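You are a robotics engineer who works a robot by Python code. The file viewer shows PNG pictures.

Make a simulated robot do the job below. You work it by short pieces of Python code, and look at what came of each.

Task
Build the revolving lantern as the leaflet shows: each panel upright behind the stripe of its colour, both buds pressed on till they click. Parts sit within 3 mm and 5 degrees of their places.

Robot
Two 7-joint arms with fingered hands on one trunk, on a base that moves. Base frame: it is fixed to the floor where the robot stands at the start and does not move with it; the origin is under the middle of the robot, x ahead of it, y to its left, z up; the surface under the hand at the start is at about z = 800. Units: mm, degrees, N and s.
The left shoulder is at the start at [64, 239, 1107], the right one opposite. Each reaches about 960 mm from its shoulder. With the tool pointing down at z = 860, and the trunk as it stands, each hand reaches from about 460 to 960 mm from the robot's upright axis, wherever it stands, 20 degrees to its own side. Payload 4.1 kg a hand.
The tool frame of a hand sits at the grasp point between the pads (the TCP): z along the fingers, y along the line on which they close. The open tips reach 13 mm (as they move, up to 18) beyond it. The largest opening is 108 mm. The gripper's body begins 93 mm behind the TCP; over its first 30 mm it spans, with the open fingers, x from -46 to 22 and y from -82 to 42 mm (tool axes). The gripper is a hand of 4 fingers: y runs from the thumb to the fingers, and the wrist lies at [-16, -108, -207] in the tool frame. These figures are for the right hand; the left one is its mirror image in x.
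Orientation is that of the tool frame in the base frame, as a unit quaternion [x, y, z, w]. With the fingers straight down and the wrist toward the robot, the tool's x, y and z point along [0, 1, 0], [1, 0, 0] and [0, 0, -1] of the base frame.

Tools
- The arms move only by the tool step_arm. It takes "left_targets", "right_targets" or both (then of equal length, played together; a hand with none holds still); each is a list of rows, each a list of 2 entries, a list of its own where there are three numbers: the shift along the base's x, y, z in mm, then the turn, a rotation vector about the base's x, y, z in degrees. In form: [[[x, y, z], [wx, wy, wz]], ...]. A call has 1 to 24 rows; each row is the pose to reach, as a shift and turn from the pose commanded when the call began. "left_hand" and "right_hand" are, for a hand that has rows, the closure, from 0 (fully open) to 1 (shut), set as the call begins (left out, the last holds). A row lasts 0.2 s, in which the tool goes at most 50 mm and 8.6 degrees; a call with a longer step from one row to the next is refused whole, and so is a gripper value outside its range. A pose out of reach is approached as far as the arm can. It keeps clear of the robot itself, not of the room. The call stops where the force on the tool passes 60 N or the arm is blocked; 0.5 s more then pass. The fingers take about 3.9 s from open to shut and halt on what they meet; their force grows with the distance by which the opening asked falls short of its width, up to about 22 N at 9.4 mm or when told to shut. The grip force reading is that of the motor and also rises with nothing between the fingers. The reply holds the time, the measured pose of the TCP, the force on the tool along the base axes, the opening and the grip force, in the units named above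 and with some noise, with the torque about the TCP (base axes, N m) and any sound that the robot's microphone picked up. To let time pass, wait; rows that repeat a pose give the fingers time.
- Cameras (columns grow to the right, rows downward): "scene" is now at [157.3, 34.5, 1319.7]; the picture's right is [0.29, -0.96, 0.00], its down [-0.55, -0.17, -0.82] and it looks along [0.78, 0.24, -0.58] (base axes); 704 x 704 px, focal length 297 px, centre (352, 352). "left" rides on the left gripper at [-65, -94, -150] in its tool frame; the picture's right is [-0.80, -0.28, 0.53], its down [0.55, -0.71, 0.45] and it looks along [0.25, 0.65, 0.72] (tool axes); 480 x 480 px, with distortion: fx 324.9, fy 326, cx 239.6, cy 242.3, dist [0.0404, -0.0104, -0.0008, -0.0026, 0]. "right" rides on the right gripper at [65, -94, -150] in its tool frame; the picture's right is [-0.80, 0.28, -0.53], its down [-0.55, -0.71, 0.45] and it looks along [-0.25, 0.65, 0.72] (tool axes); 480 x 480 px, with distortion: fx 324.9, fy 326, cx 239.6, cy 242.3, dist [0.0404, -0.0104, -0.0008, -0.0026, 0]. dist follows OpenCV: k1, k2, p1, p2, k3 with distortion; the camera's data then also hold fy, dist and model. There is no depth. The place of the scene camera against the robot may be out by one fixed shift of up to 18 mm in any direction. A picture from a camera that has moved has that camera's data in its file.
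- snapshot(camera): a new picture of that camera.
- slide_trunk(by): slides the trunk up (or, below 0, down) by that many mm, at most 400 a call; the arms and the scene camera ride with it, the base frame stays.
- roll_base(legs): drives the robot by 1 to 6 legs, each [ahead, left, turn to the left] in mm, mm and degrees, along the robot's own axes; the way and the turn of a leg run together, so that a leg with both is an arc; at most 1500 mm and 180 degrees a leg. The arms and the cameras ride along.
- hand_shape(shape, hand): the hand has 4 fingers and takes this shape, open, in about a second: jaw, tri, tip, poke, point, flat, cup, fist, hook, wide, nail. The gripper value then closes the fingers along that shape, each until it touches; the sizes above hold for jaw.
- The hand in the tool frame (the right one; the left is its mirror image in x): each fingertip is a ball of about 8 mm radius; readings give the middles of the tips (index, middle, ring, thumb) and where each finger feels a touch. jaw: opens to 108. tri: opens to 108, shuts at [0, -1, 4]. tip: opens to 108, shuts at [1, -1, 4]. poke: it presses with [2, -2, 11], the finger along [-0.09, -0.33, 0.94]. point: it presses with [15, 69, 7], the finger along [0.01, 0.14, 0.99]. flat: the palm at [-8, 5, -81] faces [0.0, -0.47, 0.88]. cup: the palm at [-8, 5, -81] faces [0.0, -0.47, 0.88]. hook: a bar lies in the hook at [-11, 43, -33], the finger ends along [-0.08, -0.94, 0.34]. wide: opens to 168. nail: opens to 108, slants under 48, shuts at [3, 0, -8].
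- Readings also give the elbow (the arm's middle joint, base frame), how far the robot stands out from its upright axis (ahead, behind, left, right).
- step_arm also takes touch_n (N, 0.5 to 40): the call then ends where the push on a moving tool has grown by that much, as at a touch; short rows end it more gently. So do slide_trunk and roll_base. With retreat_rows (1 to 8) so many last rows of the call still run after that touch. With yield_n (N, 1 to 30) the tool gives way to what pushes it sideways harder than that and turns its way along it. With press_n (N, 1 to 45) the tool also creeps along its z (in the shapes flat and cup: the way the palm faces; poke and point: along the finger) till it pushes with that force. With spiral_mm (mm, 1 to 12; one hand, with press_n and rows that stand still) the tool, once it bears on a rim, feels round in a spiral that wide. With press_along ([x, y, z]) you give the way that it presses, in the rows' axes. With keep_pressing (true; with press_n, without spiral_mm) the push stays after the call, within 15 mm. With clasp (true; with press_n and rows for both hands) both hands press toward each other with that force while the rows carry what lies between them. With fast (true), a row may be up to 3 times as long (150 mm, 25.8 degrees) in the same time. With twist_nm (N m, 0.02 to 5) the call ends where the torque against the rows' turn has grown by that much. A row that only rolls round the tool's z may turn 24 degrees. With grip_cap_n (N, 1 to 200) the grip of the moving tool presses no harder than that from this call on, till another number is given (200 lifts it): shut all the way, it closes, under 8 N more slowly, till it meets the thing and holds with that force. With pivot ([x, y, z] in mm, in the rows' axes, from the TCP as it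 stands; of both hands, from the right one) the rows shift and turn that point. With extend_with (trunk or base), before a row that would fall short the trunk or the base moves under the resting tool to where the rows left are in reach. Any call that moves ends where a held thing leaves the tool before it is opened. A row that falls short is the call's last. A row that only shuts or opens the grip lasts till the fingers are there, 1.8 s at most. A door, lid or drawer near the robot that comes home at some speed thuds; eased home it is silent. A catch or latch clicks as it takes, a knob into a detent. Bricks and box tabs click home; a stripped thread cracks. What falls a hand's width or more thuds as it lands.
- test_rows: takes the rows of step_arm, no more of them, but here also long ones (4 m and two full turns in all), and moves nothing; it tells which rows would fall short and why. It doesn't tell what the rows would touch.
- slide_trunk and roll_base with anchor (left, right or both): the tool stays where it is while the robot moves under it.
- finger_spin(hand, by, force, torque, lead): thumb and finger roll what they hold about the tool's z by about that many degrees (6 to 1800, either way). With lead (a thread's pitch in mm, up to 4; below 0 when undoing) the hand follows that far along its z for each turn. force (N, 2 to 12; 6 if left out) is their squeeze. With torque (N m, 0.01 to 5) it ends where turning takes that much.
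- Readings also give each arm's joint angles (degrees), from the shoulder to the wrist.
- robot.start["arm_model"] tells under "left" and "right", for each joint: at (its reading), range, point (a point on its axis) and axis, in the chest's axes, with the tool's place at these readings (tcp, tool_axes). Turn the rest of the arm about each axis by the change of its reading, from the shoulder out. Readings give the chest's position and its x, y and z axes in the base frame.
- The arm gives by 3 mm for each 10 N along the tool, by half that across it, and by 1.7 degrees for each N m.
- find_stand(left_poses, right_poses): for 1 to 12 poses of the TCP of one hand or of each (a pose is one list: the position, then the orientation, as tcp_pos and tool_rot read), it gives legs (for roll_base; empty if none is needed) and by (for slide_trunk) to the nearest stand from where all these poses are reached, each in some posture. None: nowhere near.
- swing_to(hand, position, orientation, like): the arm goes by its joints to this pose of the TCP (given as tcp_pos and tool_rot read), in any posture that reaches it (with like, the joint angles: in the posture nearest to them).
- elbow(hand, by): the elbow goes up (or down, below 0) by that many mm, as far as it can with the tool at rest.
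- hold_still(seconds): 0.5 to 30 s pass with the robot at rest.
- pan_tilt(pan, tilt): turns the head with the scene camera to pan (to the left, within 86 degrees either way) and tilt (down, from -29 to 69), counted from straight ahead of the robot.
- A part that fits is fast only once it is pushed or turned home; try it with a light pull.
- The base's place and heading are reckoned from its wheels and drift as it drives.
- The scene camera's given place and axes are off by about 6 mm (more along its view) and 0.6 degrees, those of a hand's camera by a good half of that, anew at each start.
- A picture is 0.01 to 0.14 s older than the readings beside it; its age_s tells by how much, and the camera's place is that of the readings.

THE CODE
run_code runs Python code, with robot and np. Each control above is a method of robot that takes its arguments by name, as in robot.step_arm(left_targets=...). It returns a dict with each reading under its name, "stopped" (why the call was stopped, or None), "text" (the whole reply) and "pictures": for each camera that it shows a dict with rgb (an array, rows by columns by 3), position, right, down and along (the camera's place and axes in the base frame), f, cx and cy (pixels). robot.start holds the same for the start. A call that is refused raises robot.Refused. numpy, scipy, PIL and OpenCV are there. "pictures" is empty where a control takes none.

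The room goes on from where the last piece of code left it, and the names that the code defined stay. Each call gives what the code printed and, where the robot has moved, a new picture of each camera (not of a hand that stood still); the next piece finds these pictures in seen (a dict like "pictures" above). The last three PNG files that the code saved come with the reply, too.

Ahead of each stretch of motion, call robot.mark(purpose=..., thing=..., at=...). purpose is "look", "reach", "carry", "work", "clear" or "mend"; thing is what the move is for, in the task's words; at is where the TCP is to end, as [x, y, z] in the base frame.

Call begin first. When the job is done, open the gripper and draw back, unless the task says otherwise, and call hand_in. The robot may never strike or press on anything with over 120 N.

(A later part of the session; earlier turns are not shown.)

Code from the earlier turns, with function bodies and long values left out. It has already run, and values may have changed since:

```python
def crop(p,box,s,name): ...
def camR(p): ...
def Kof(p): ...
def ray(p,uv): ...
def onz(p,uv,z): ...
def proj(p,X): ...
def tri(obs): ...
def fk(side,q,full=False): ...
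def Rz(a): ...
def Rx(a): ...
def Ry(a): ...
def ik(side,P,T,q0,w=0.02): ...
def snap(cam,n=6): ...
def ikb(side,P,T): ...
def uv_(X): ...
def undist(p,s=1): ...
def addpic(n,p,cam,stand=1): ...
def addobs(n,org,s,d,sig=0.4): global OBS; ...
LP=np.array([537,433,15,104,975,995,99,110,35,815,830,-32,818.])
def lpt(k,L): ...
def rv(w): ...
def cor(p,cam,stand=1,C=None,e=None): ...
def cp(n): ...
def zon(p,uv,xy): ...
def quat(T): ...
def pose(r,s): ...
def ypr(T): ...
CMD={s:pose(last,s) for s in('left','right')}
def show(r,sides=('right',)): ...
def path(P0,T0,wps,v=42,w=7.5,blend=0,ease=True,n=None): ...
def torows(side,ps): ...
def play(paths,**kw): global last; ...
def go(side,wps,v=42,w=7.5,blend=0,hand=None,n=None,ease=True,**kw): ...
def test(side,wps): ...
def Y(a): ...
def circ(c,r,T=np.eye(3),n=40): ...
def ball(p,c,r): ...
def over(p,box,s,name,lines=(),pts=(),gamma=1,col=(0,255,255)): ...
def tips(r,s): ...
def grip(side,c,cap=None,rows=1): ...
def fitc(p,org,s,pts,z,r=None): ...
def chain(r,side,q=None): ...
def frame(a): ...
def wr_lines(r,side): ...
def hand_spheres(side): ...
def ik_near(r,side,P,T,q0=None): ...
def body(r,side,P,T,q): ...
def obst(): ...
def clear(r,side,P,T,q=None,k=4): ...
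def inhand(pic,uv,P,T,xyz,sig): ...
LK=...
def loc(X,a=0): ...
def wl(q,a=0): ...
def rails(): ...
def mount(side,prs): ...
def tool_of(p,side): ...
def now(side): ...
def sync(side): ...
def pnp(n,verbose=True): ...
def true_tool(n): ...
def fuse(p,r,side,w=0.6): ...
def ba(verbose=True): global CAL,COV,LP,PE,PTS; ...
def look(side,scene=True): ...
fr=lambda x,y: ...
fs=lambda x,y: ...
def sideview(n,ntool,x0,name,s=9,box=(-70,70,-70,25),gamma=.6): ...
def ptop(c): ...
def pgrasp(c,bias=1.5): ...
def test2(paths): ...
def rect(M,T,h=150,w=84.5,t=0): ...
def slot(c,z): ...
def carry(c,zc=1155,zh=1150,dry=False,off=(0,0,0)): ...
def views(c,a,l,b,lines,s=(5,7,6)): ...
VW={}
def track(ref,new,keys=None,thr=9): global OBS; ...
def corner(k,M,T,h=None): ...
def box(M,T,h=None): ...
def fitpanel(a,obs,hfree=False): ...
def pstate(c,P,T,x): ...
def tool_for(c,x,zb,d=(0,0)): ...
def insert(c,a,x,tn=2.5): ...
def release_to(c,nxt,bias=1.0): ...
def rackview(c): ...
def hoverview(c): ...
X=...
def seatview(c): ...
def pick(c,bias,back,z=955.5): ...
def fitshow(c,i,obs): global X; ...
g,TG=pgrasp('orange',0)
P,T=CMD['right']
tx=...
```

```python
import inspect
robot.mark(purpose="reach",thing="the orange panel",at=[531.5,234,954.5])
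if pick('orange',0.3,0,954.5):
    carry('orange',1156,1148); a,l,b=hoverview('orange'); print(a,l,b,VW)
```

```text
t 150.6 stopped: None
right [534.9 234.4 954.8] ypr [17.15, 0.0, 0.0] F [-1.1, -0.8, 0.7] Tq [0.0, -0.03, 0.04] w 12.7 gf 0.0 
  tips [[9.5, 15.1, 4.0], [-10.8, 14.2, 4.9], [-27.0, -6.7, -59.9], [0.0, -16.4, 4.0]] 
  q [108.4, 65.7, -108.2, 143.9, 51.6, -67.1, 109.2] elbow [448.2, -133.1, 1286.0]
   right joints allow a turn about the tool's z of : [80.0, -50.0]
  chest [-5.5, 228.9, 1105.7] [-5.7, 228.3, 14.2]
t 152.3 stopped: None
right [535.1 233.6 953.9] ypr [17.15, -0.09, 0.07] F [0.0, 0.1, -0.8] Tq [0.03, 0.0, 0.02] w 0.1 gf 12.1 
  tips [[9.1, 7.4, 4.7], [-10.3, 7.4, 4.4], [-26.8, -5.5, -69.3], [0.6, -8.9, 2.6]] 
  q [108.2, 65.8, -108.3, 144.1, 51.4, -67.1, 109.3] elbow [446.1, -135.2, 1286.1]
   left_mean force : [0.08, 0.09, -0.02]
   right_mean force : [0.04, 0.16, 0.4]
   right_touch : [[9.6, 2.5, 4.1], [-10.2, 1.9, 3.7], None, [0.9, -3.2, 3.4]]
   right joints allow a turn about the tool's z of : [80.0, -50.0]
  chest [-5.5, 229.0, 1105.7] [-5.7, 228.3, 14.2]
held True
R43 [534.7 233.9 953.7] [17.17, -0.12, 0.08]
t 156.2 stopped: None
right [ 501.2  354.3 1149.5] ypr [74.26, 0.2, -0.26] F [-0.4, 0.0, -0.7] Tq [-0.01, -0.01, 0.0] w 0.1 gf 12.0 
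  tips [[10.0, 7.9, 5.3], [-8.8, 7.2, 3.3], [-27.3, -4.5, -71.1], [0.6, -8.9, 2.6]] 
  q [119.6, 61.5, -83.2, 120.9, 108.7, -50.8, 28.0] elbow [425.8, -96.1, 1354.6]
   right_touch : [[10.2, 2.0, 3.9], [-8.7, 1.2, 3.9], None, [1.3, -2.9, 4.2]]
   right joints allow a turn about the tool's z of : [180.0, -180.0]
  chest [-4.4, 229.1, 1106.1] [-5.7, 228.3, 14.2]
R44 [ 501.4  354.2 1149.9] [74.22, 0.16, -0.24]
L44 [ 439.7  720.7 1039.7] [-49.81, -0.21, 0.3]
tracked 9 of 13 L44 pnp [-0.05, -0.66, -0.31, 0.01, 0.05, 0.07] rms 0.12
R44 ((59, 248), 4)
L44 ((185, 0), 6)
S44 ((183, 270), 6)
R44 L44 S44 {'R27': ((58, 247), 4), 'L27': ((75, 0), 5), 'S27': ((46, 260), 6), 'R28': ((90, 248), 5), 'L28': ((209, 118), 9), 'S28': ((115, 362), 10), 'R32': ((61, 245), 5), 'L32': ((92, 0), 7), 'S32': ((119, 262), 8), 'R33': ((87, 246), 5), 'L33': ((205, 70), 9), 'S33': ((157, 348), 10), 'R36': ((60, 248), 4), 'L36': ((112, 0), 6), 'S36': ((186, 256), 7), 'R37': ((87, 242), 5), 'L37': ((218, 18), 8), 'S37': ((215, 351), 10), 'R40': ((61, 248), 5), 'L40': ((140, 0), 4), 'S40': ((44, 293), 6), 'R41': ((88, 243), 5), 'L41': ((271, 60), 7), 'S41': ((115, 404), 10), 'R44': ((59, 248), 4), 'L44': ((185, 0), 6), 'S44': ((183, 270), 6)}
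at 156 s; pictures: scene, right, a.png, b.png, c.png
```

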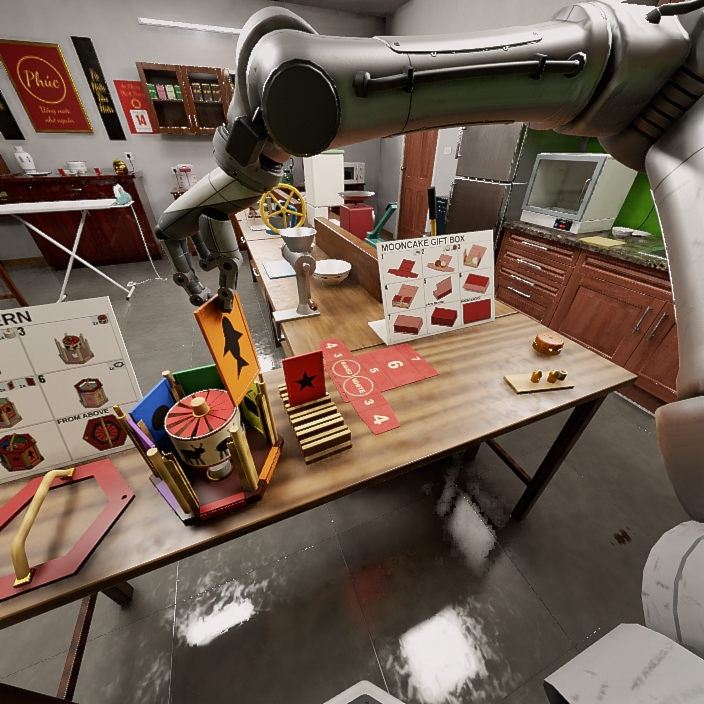

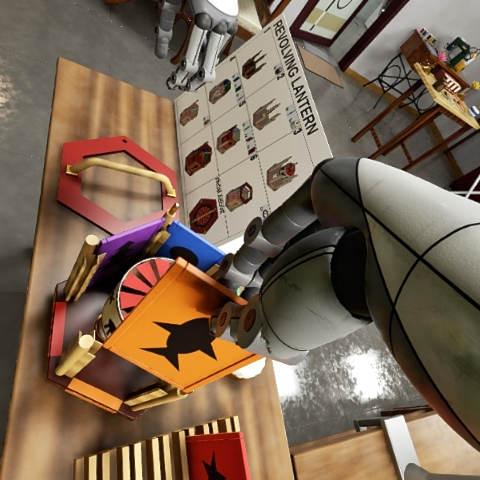

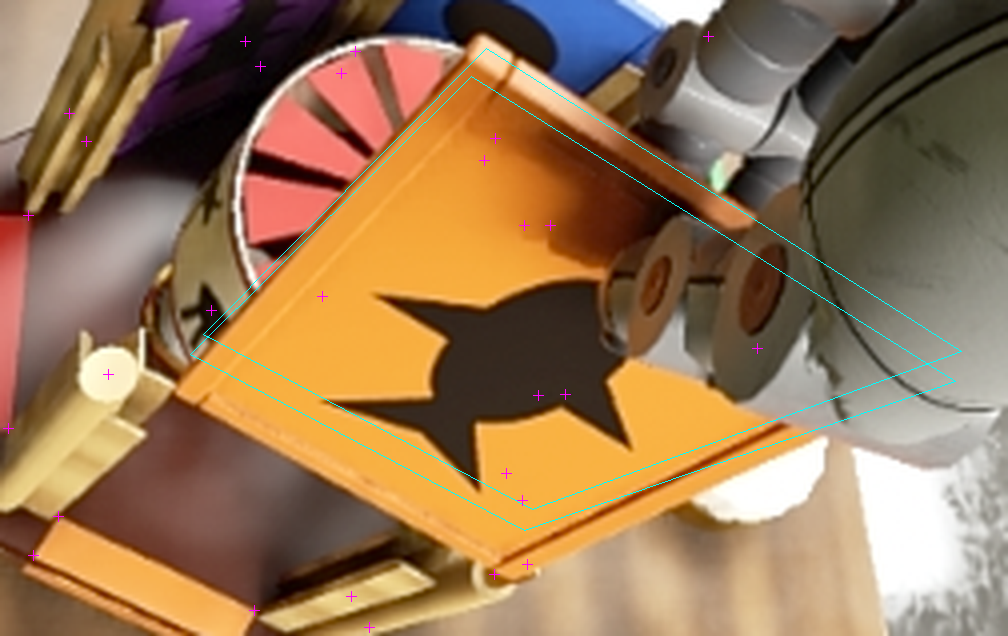

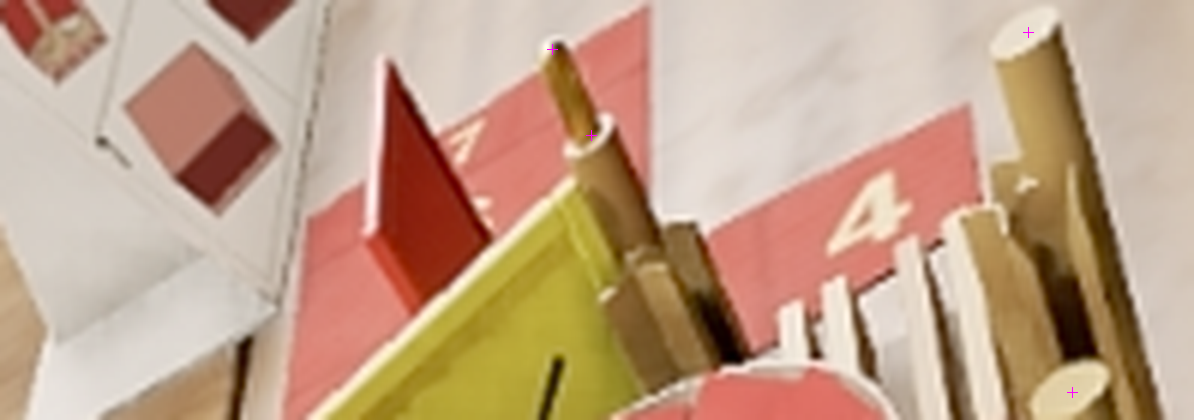

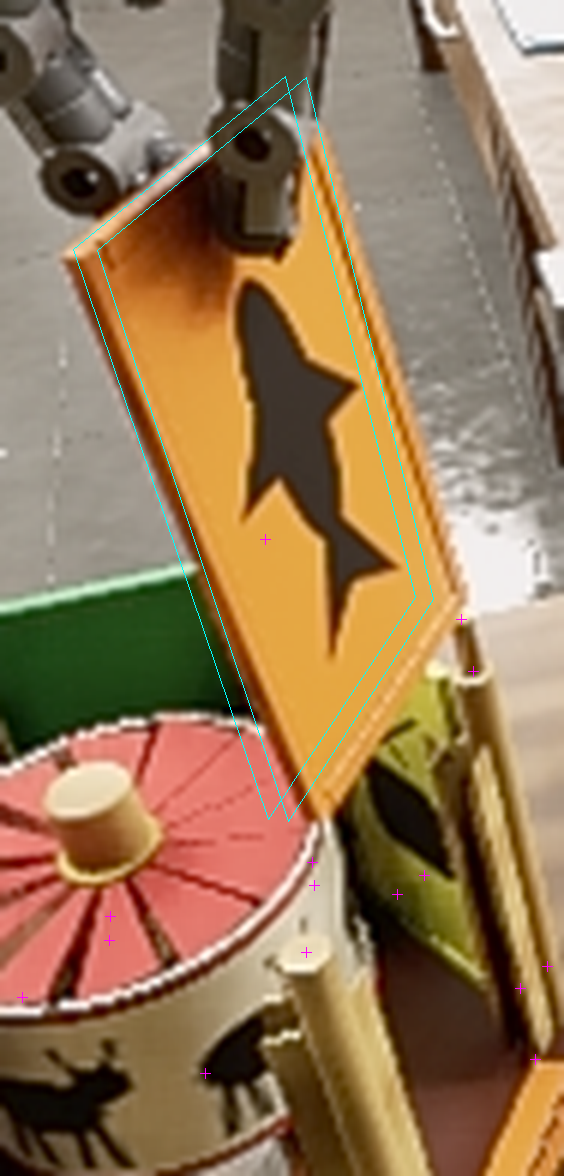

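```python
print({k:np.round((proj(cp('R44'),lpt(k,LP))[0]-VW['R44'][0])*4).tolist() for k in LK})
crop(cp('R44'),(59,248,209,408),7,'a.png') if False else over(cp('R44'),(59,248,209,408),7,'a.png')
over(cp('S44'),(183,290,283,420),9,'b.png')
```

```text
{'P30': [709.0, 36.0], 'P90': [448.0, -141.0], 'P150': [132.0, -32.0], 'P210': [108.0, 375.0], 'P270': [494.0, 574.0], 'P330': [758.0, 348.0], 'pegL': [472.0, -172.0], 'pegR': [528.0, 564.0], 'sock': [322.0, 296.0], 'ring': [212.0, 311.0], 'green_i+': [524.0, 225.0], 'green_i-': [538.0, 396.0], 'green_o+': [550.0, 226.0], 'green_o-': [565.0, 394.0], 'blue_i+': [341.0, 74.0], 'blue_i-': [484.0, 161.0], 'blue_o+': [355.0, 52.0], 'blue_o-': [496.0, 139.0], 'purple_i+': [86.0, 142.0], 'purple_i-': [261.0, 67.0], 'purple_o+': [69.0, 113.0], 'purple_o-': [245.0, 41.0], 'red_i+': [9.0, 429.0], 'red_i-': [29.0, 216.0], 'red_o+': [-35.0, 431.0], 'red_o-': [-12.0, 215.0], 'orange_i+': [255.0, 610.0], 'orange_i-': [58.0, 517.0], 'orange_o+': [235.0, 649.0], 'orange_o-': [34.0, 555.0], 'yellow_i+': [506.0, 473.0], 'yellow_i-': [351.0, 597.0], 'yellow_o+': [523.0, 501.0], 'yellow_o-': [369.0, 628.0]}
at 156 s; pictures: a.png, b.png
```

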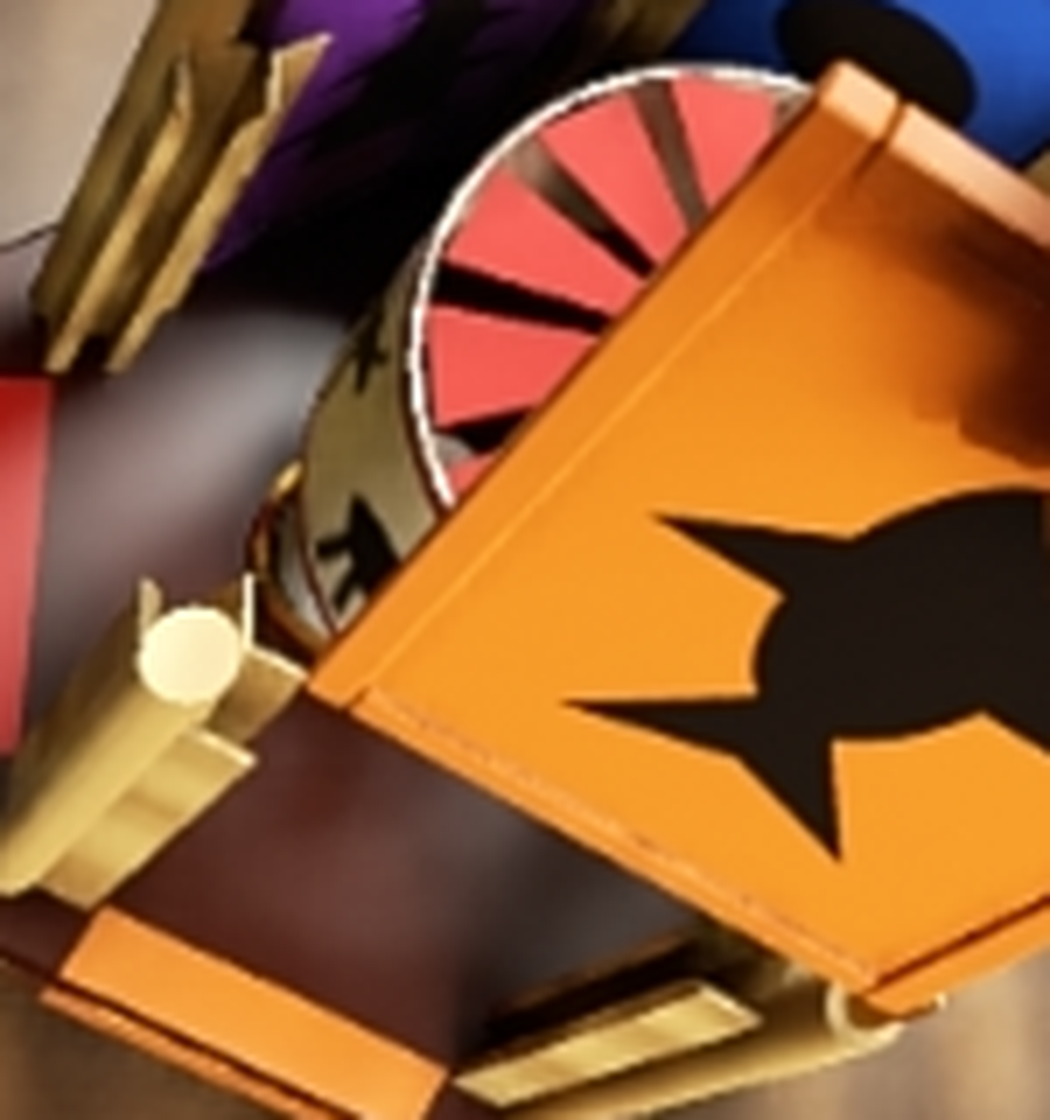

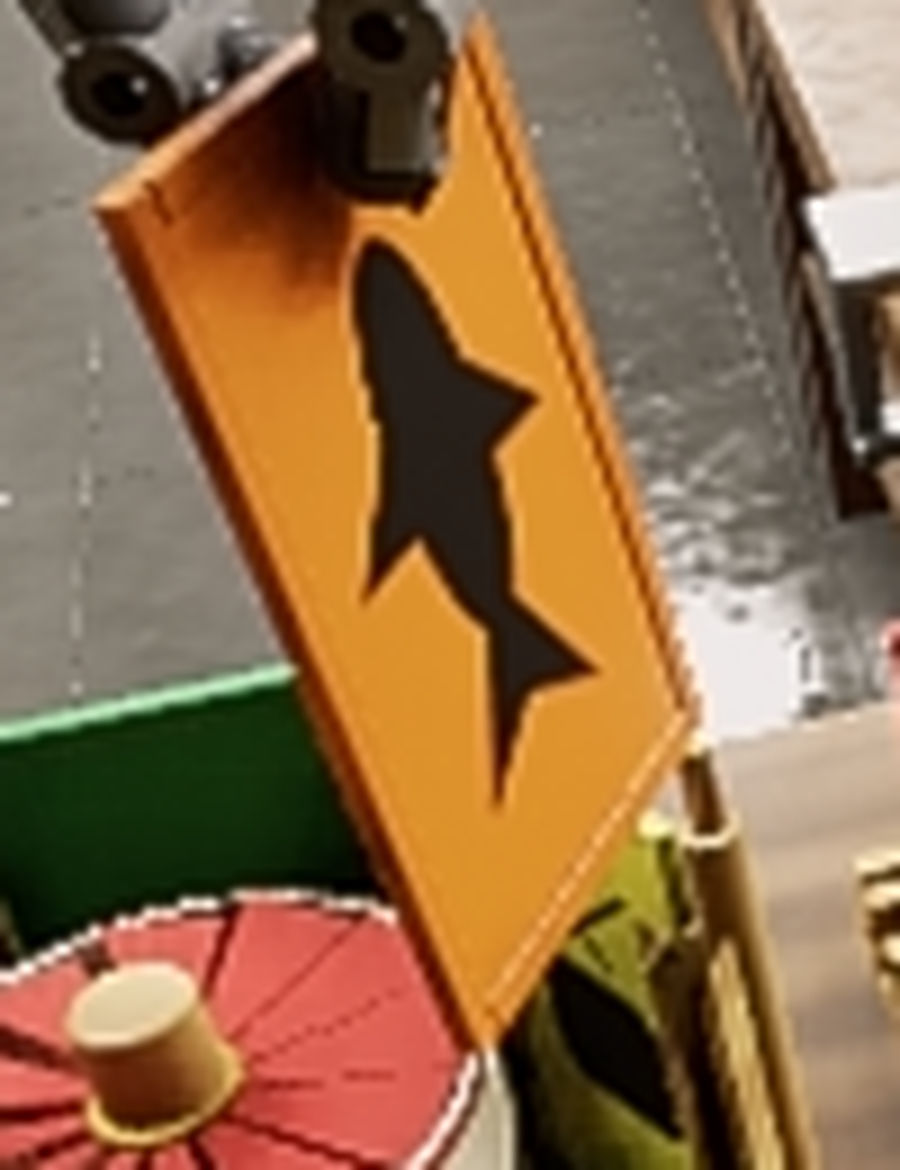

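```python
addobs('R44',*VW['R44'],{'P210':(108,374),'orange_i-':(60,518),'orange_i+':(255,612),'orange_o-':(34,555),'red_i-':(29,216)});pnp('R44')
fitshow('orange',44,{'R':{'+-b':(176,394),'--b':(512.6,583),'++t':(479,33),'+-t':(466,57)},'S':{'+-b':(325.5,822.7),'--b':(466.7,596.7),'+-t':(86.7,258.7),'++t':(61.3,258.7)}})
```

```text
R44 pnp [0.45, -0.26, -0.27, 0.04, 0.06, 0.05] rms 0.17
R44 +-b [-0.3 -0.1]; R44 --b [ 0.2 -0.3]; R44 ++t [0.3 0.1]; R44 +-t [-0.3  0.5]; S44 +-b [-0.3 -0. ]; S44 --b [ 0.9 -0.2]; S44 +-t [-0.5 -0. ]; S44 ++t [-0.1 -0.1]; 
in hand [1.66, 0.26, -8.1, 3.92, -1.29, 2.05, 148.42]
top [   1.5    0.5 1157.6] bottom [  -2.1  -10.  1009.6] rot [4.05, -1.47, 1.92]
R44 ((59, 244), 4)
L44 ((186, 0), 6)
S44 ((181, 270), 6)
at 156 s; pictures: a.png, b.png, c.png
```

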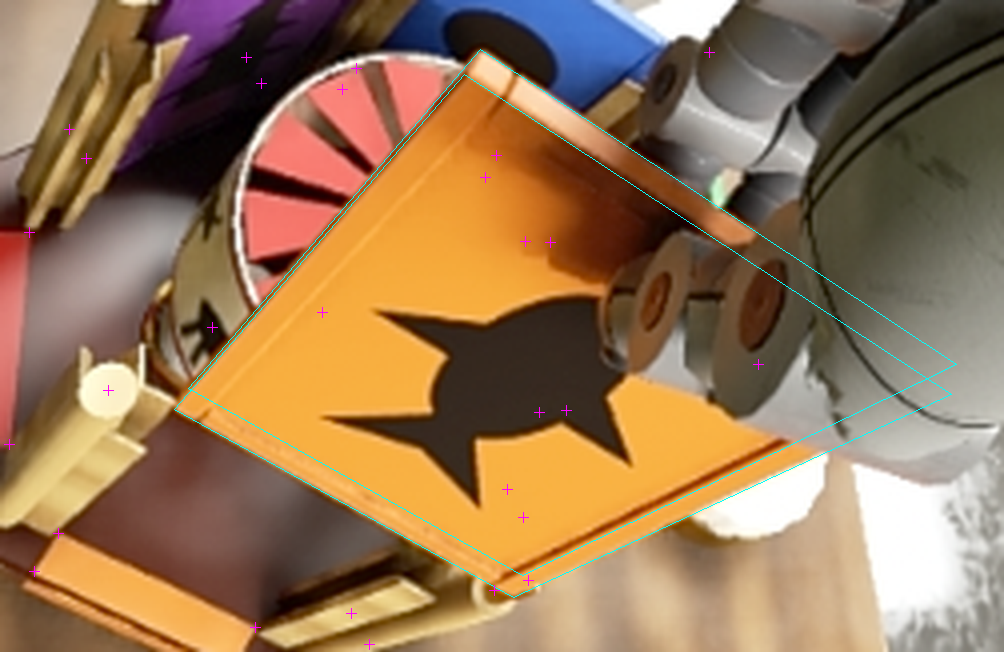

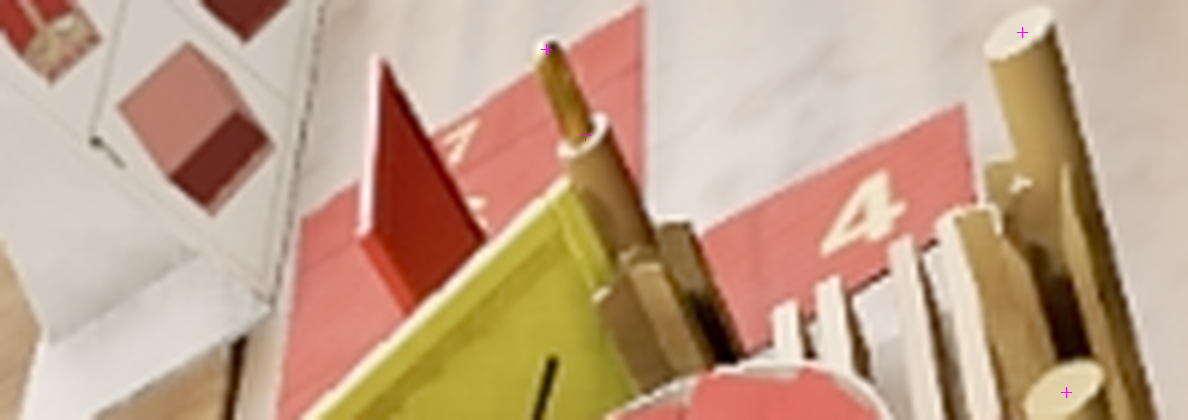

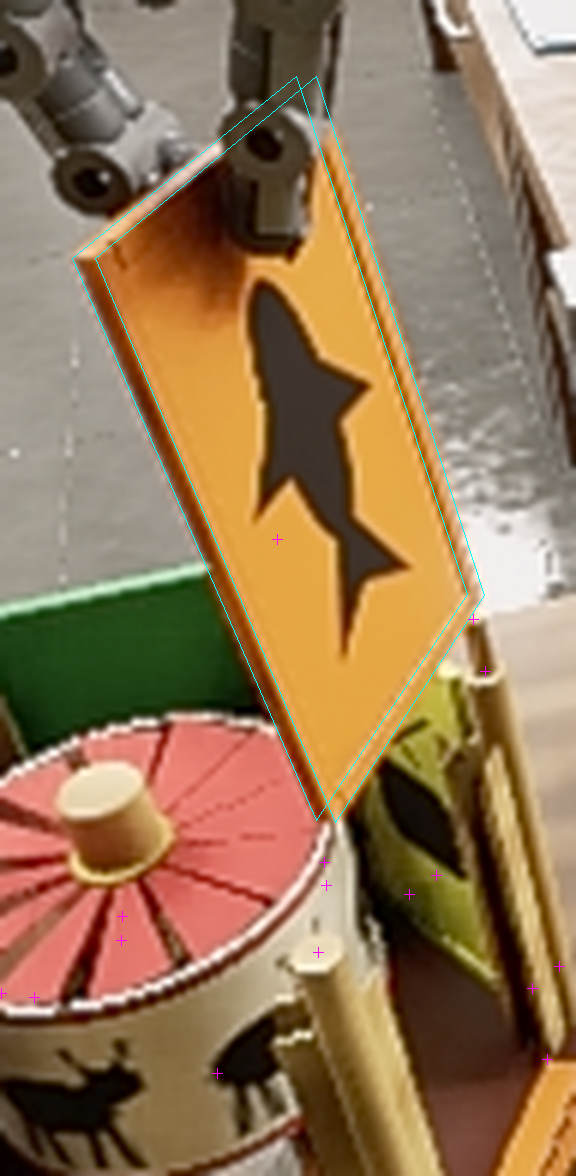

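```python
insert('orange','R44',X); seatview('orange')
```

```text
t 157.5 stopped: None
right [ 503.5  352.4 1098.9] ypr [76.04, -3.74, 1.5] F [-0.5, 0.4, -0.2] Tq [-0.01, 0.01, -0.04] w 0.1 gf 11.8 
  tips [[10.0, 7.9, 5.3], [-8.8, 7.2, 3.3], [-27.3, -4.5, -71.1], [0.6, -8.9, 2.6]] 
  q [114.3, 63.4, -86.5, 126.7, 99.7, -41.6, 30.8] elbow [436.4, -111.2, 1327.1]
   right_touch : [[9.6, 1.9, 4.5], [-9.5, 2.2, 4.9], None, [0.5, -2.6, 4.3]]
   right joints allow a turn about the tool's z of : [180.0, -190.0]
  chest [-4.3, 229.0, 1105.8] [-5.7, 228.3, 14.2]
top [  -1.    -1.2 1107. ] bottom [ -0.3  -1.7 958.6] rot [0.21, 0.27, 0.08]
t 164.1 stopped: stopped in row 13 (right hand): the force on the tool changed by as much as was asked; the commanded pose now lies on the row's line, as far along as the tool got
right [503.1 353.8 965.4] ypr [76.04, -3.86, 1.51] F [-0.1, -0.1, 1.4] Tq [0.0, 0.04, -0.01] w 0.1 gf 12.0 
  tips [[10.0, 7.9, 5.3], [-9.0, 7.3, 5.3], [-27.3, -4.5, -71.1], [0.6, -8.9, 2.6]] 
  q [99.9, 59.7, -94.4, 132.0, 68.0, -35.2, 46.5] elbow [478.0, -104.2, 1249.0]
   right_touch : [[10.1, 2.5, 4.2], [-9.4, 2.8, 4.8], None, [1.3, -3.1, 4.2]]
   right joints allow a turn about the tool's z of : [130.0, -10.0]
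   stopped in row 13 (right hand) : the force on the tool changed by as much as was asked; the commanded pose now lies on the row's line, as far along as the tool got
  chest [-4.5, 229.0, 1105.9] [-5.7, 228.3, 14.2]
top [ -0.3   0.  973.5] bottom [  0.5  -0.2 825.1] rot [0.09, 0.29, 0.08]
R45 [502.6 353.3 966. ] [75.99, -3.83, 1.56]
L45 [ 439.8  720.8 1039.6] [-49.81, -0.19, 0.23]
tracked 9 of 13 L45 pnp [-0.49, -1.63, -0.35, 0.12, -0.03, 0.15] rms 0.18
R45 ((91, 244), 5)
L45 ((275, 0), 10)
S45 ((220, 374), 10)
at 164 s; pictures: scene, right, a.png, b.png, c.png
```

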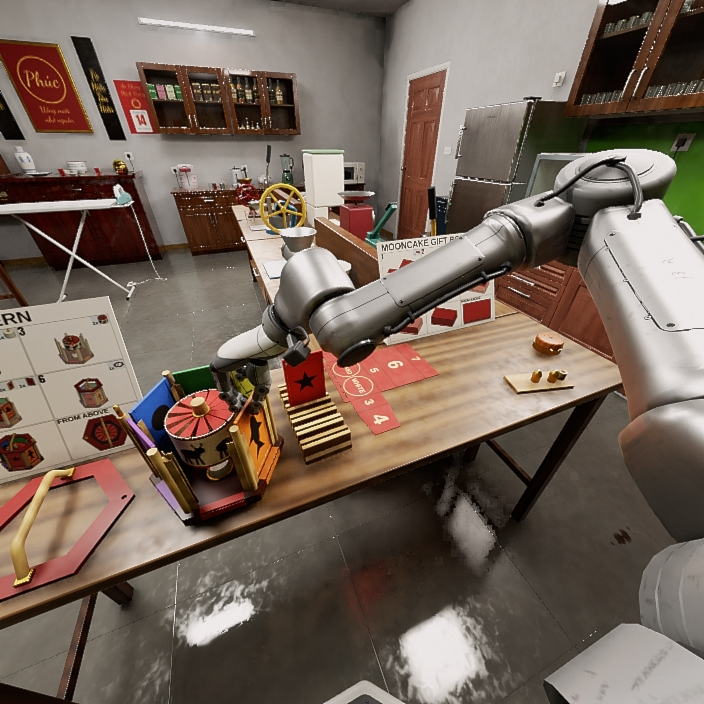

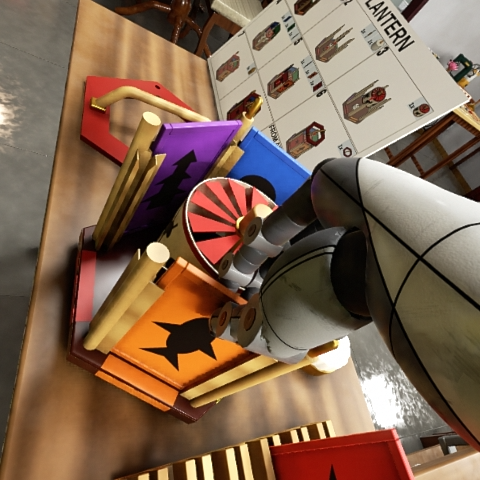

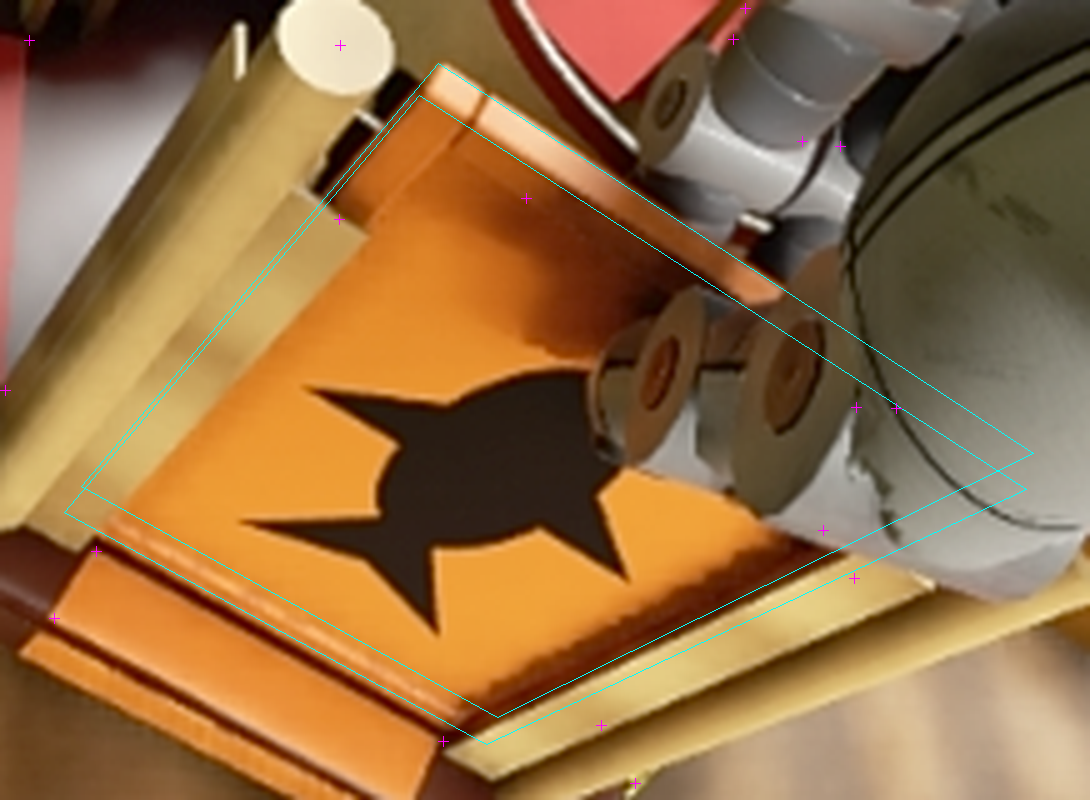

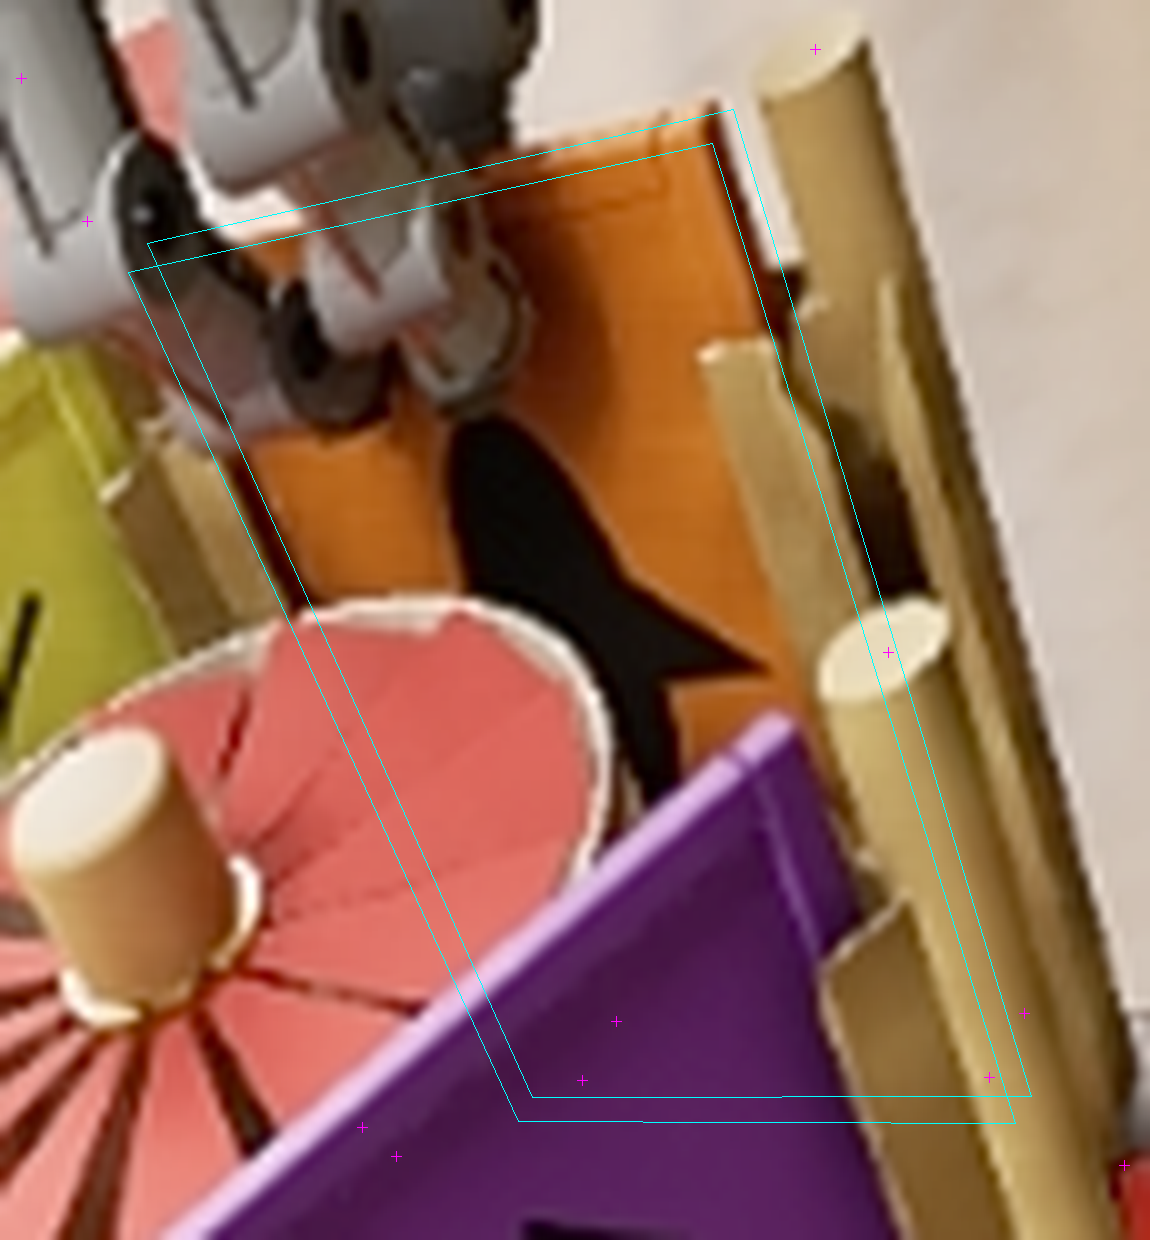

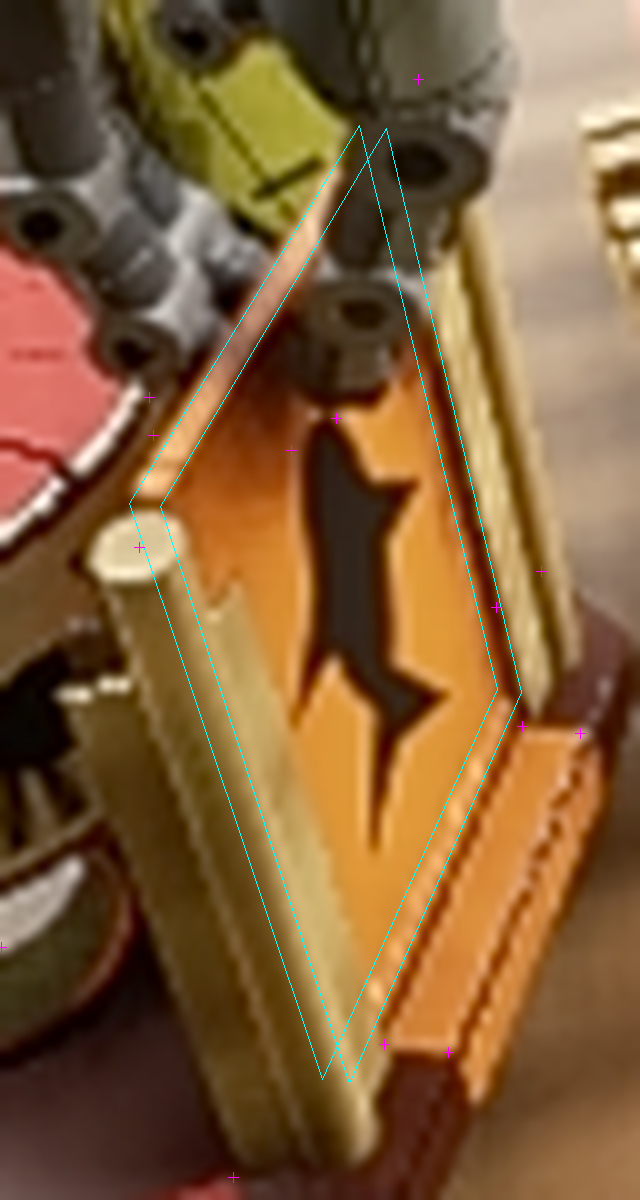

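```python
release_to('orange','red',0.3); rackview('red')
```

```text
t 165.4 stopped: None
right [502.7 353.6 965.9] ypr [76.04, -3.86, 1.51] F [0.1, 0.4, 0.3] Tq [0.02, 0.01, -0.02] w 11.6 gf 0.0 
  tips [[9.0, 15.3, 4.4], [-9.5, 15.5, 4.7], [-27.6, -7.1, -61.1], [-0.5, -15.6, 3.4]] 
  q [99.9, 59.6, -94.4, 132.0, 67.8, -35.2, 46.6] elbow [477.3, -104.2, 1248.5]
   left_mean force : [-0.05, 0.03, -0.14]
   right_mean force : [-0.44, -0.01, 0.8]
   right joints allow a turn about the tool's z of : [130.0, -10.0]
  chest [-4.2, 229.1, 1105.9] [-5.7, 228.3, 14.2]
t 168.4 stopped: None
right [641.7 268.3 985.5] ypr [16.93, -0.04, -0.25] F [-0.2, -0.1, -0.4] Tq [0.02, -0.01, 0.02] w 11.7 gf 0.1 
  tips [[9.0, 15.3, 4.4], [-9.5, 15.5, 4.7], [-27.5, -7.6, -60.0], [-0.5, -15.6, 3.4]] 
  q [105.2, 60.6, -99.8, 123.5, 62.4, -63.7, 92.3] elbow [466.0, -103.1, 1273.7]
   right joints allow a turn about the tool's z of : [140.0, -230.0]
  chest [-3.9, 229.0, 1105.9] [-5.7, 228.3, 14.2]
R46 [641.  268.8 985.4] [16.96, -0.06, -0.26]
L46 [ 440.   720.9 1039.5] [-49.81, -0.19, 0.23]
tracked 9 of 13 L46 pnp [0.07, -0.7, -0.19, 0.05, 0.02, 0.02] rms 0.11
at 168 s; pictures: scene, right, a.png, b.png
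```

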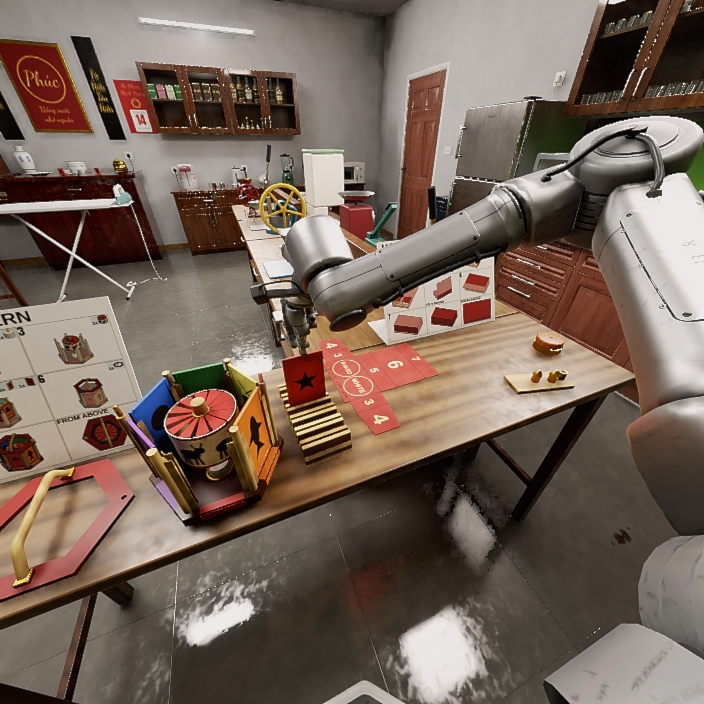

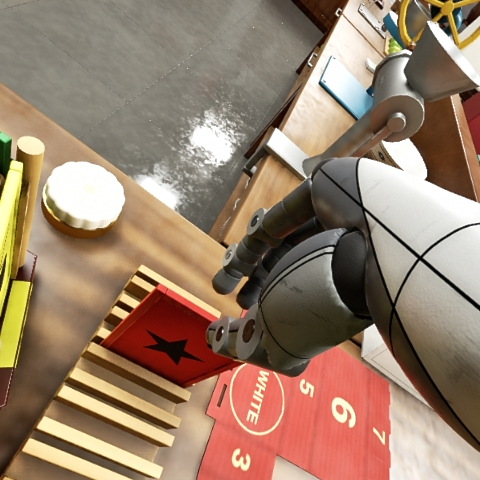

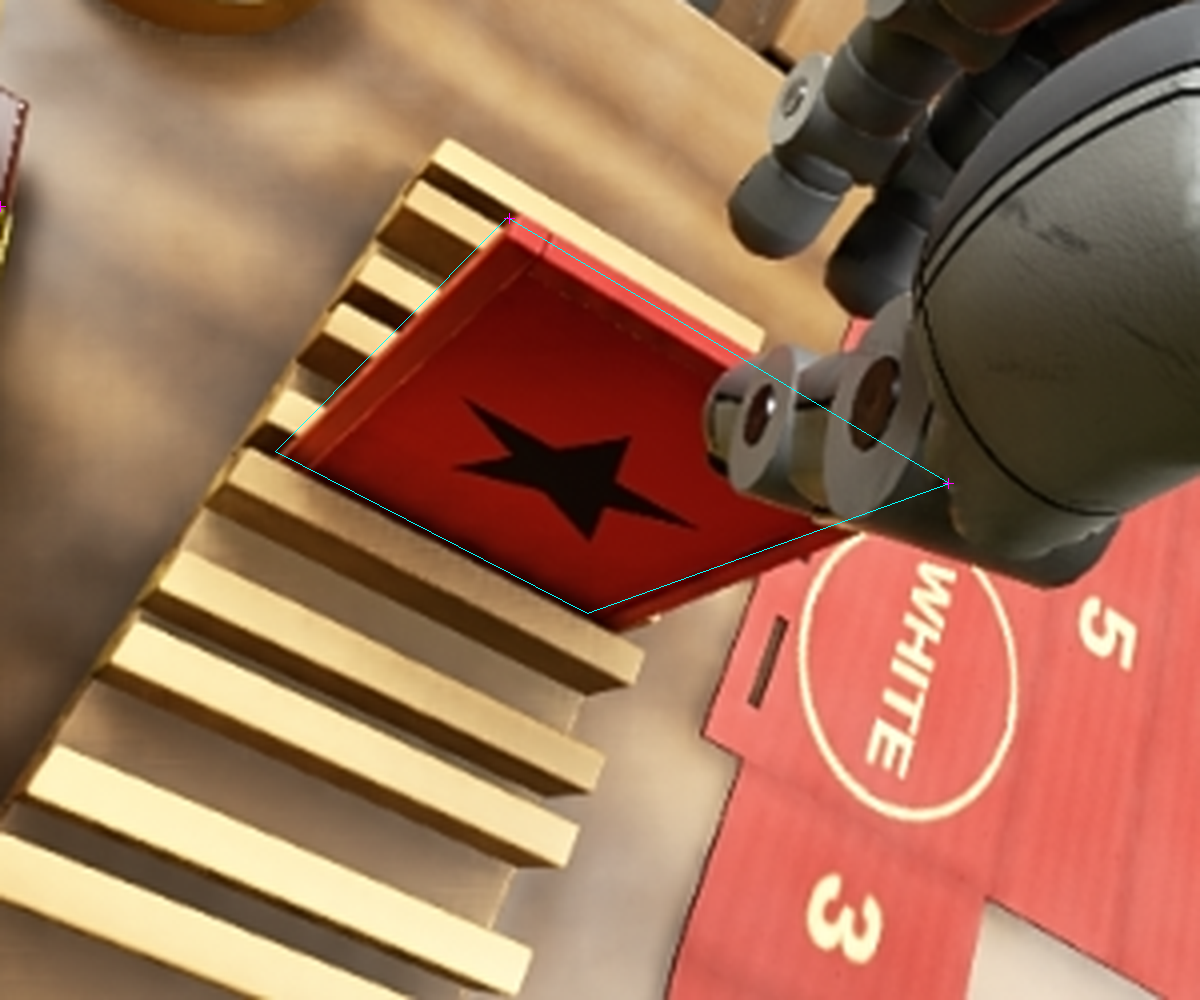

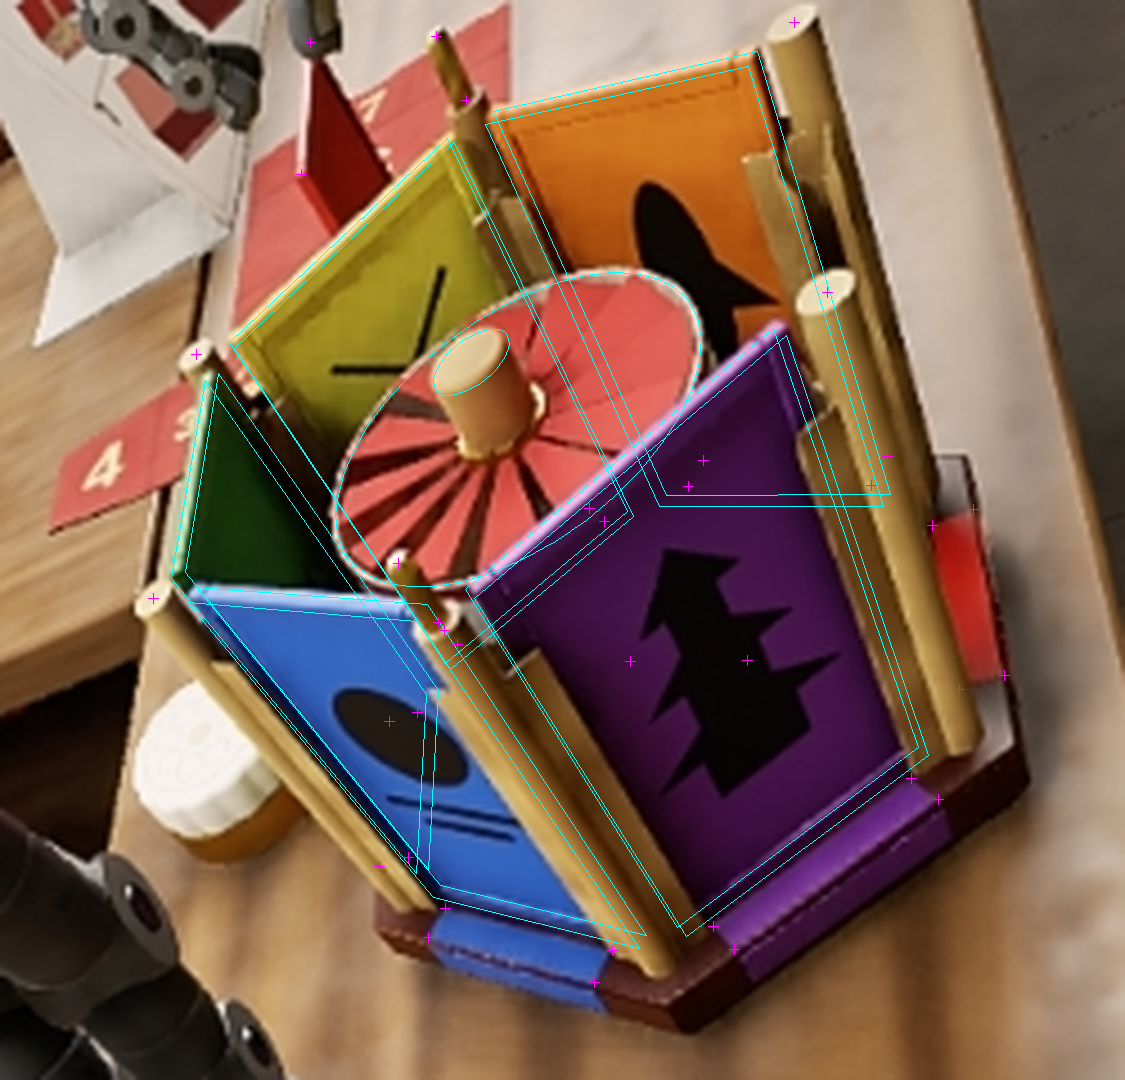

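```python
if pick('red',0.3,-2,954.5):
    carry('red',1156,1148,dry=True)
```

```text
t 169.5 stopped: None
right [641.5 269.  954.4] ypr [16.99, 0.14, 0.18] F [-0.1, 0.1, -0.3] Tq [0.01, 0.0, 0.01] w 11.7 gf 0.1 
  tips [[9.0, 15.3, 4.4], [-9.5, 15.5, 4.7], [-27.5, -7.6, -60.0], [-0.5, -15.6, 3.4]] 
  q [101.3, 59.8, -100.5, 123.7, 57.5, -62.8, 94.6] elbow [474.5, -106.0, 1252.7]
   right joints allow a turn about the tool's z of : [140.0, -230.0]
  chest [-4.0, 229.1, 1105.9] [-5.7, 228.3, 14.2]
t 170.6 stopped: None
right [638.1 268.6 953.4] ypr [16.99, 0.14, 0.18] F [-0.1, 0.6, 1.1] Tq [0.02, -0.04, 0.0] w 0.4 gf 11.9 
  tips [[9.8, 7.3, 4.5], [-9.9, 8.2, 4.9], [-27.7, -6.5, -63.3], [0.9, -8.4, 2.4]] 
  q [101.3, 60.0, -100.4, 124.1, 57.4, -63.0, 94.8] elbow [477.9, -106.8, 1251.4]
   left_mean force : [0.19, 0.06, -0.16]
   right_mean force : [0.39, -0.04, 0.04]
   right_touch : [[9.7, 3.7, 3.5], [-9.5, 3.7, 4.1], None, [0.5, -2.0, 3.2]]
   right joints allow a turn about the tool's z of : [140.0, -50.0]
  chest [-4.0, 229.0, 1105.9] [-5.7, 228.3, 14.2]
held True
R47 [638.2 268.7 953.6] [17.04, 0.17, 0.18]
every row is in reach
every row is in reach
right fingertips at the last pose, as now bent (base frame): [[448.0, 426.0, 960.0], [453.0, 406.0, 961.0], [442.0, 386.0, 1028.0], [434.0, 413.0, 962.0]]
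[[ 638.2  268.7  961.6   17. ]
 [ 638.2  268.7  975.6   17. ]
 [ 638.2  268.7  997.6   17. ]
 [ 638.2  268.7 1016.2   17. ]
 [ 638.2  268.7 1050.1   17. ]
 [ 638.2  268.7 1083.9   17. ]
 [ 638.2  268.7 1117.8   17. ]
 [ 632.7  272.8 1145.    17. ]
 [ 608.1  291.1 1149.2   16.6]
 [ 581.   311.3 1150.3   16.2]
 [ 553.9  331.6 1151.4   15.8]
 [ 526.8  351.8 1152.6   15.4]
 [ 499.6  372.  1153.7   15. ]
 [ 472.5  392.2 1154.8   14.6]
 [ 447.7  410.8 1152.9   14.2]
 [ 442.3  414.8 1148.    14.1]]
at 171 s; pictures: scene, right
```

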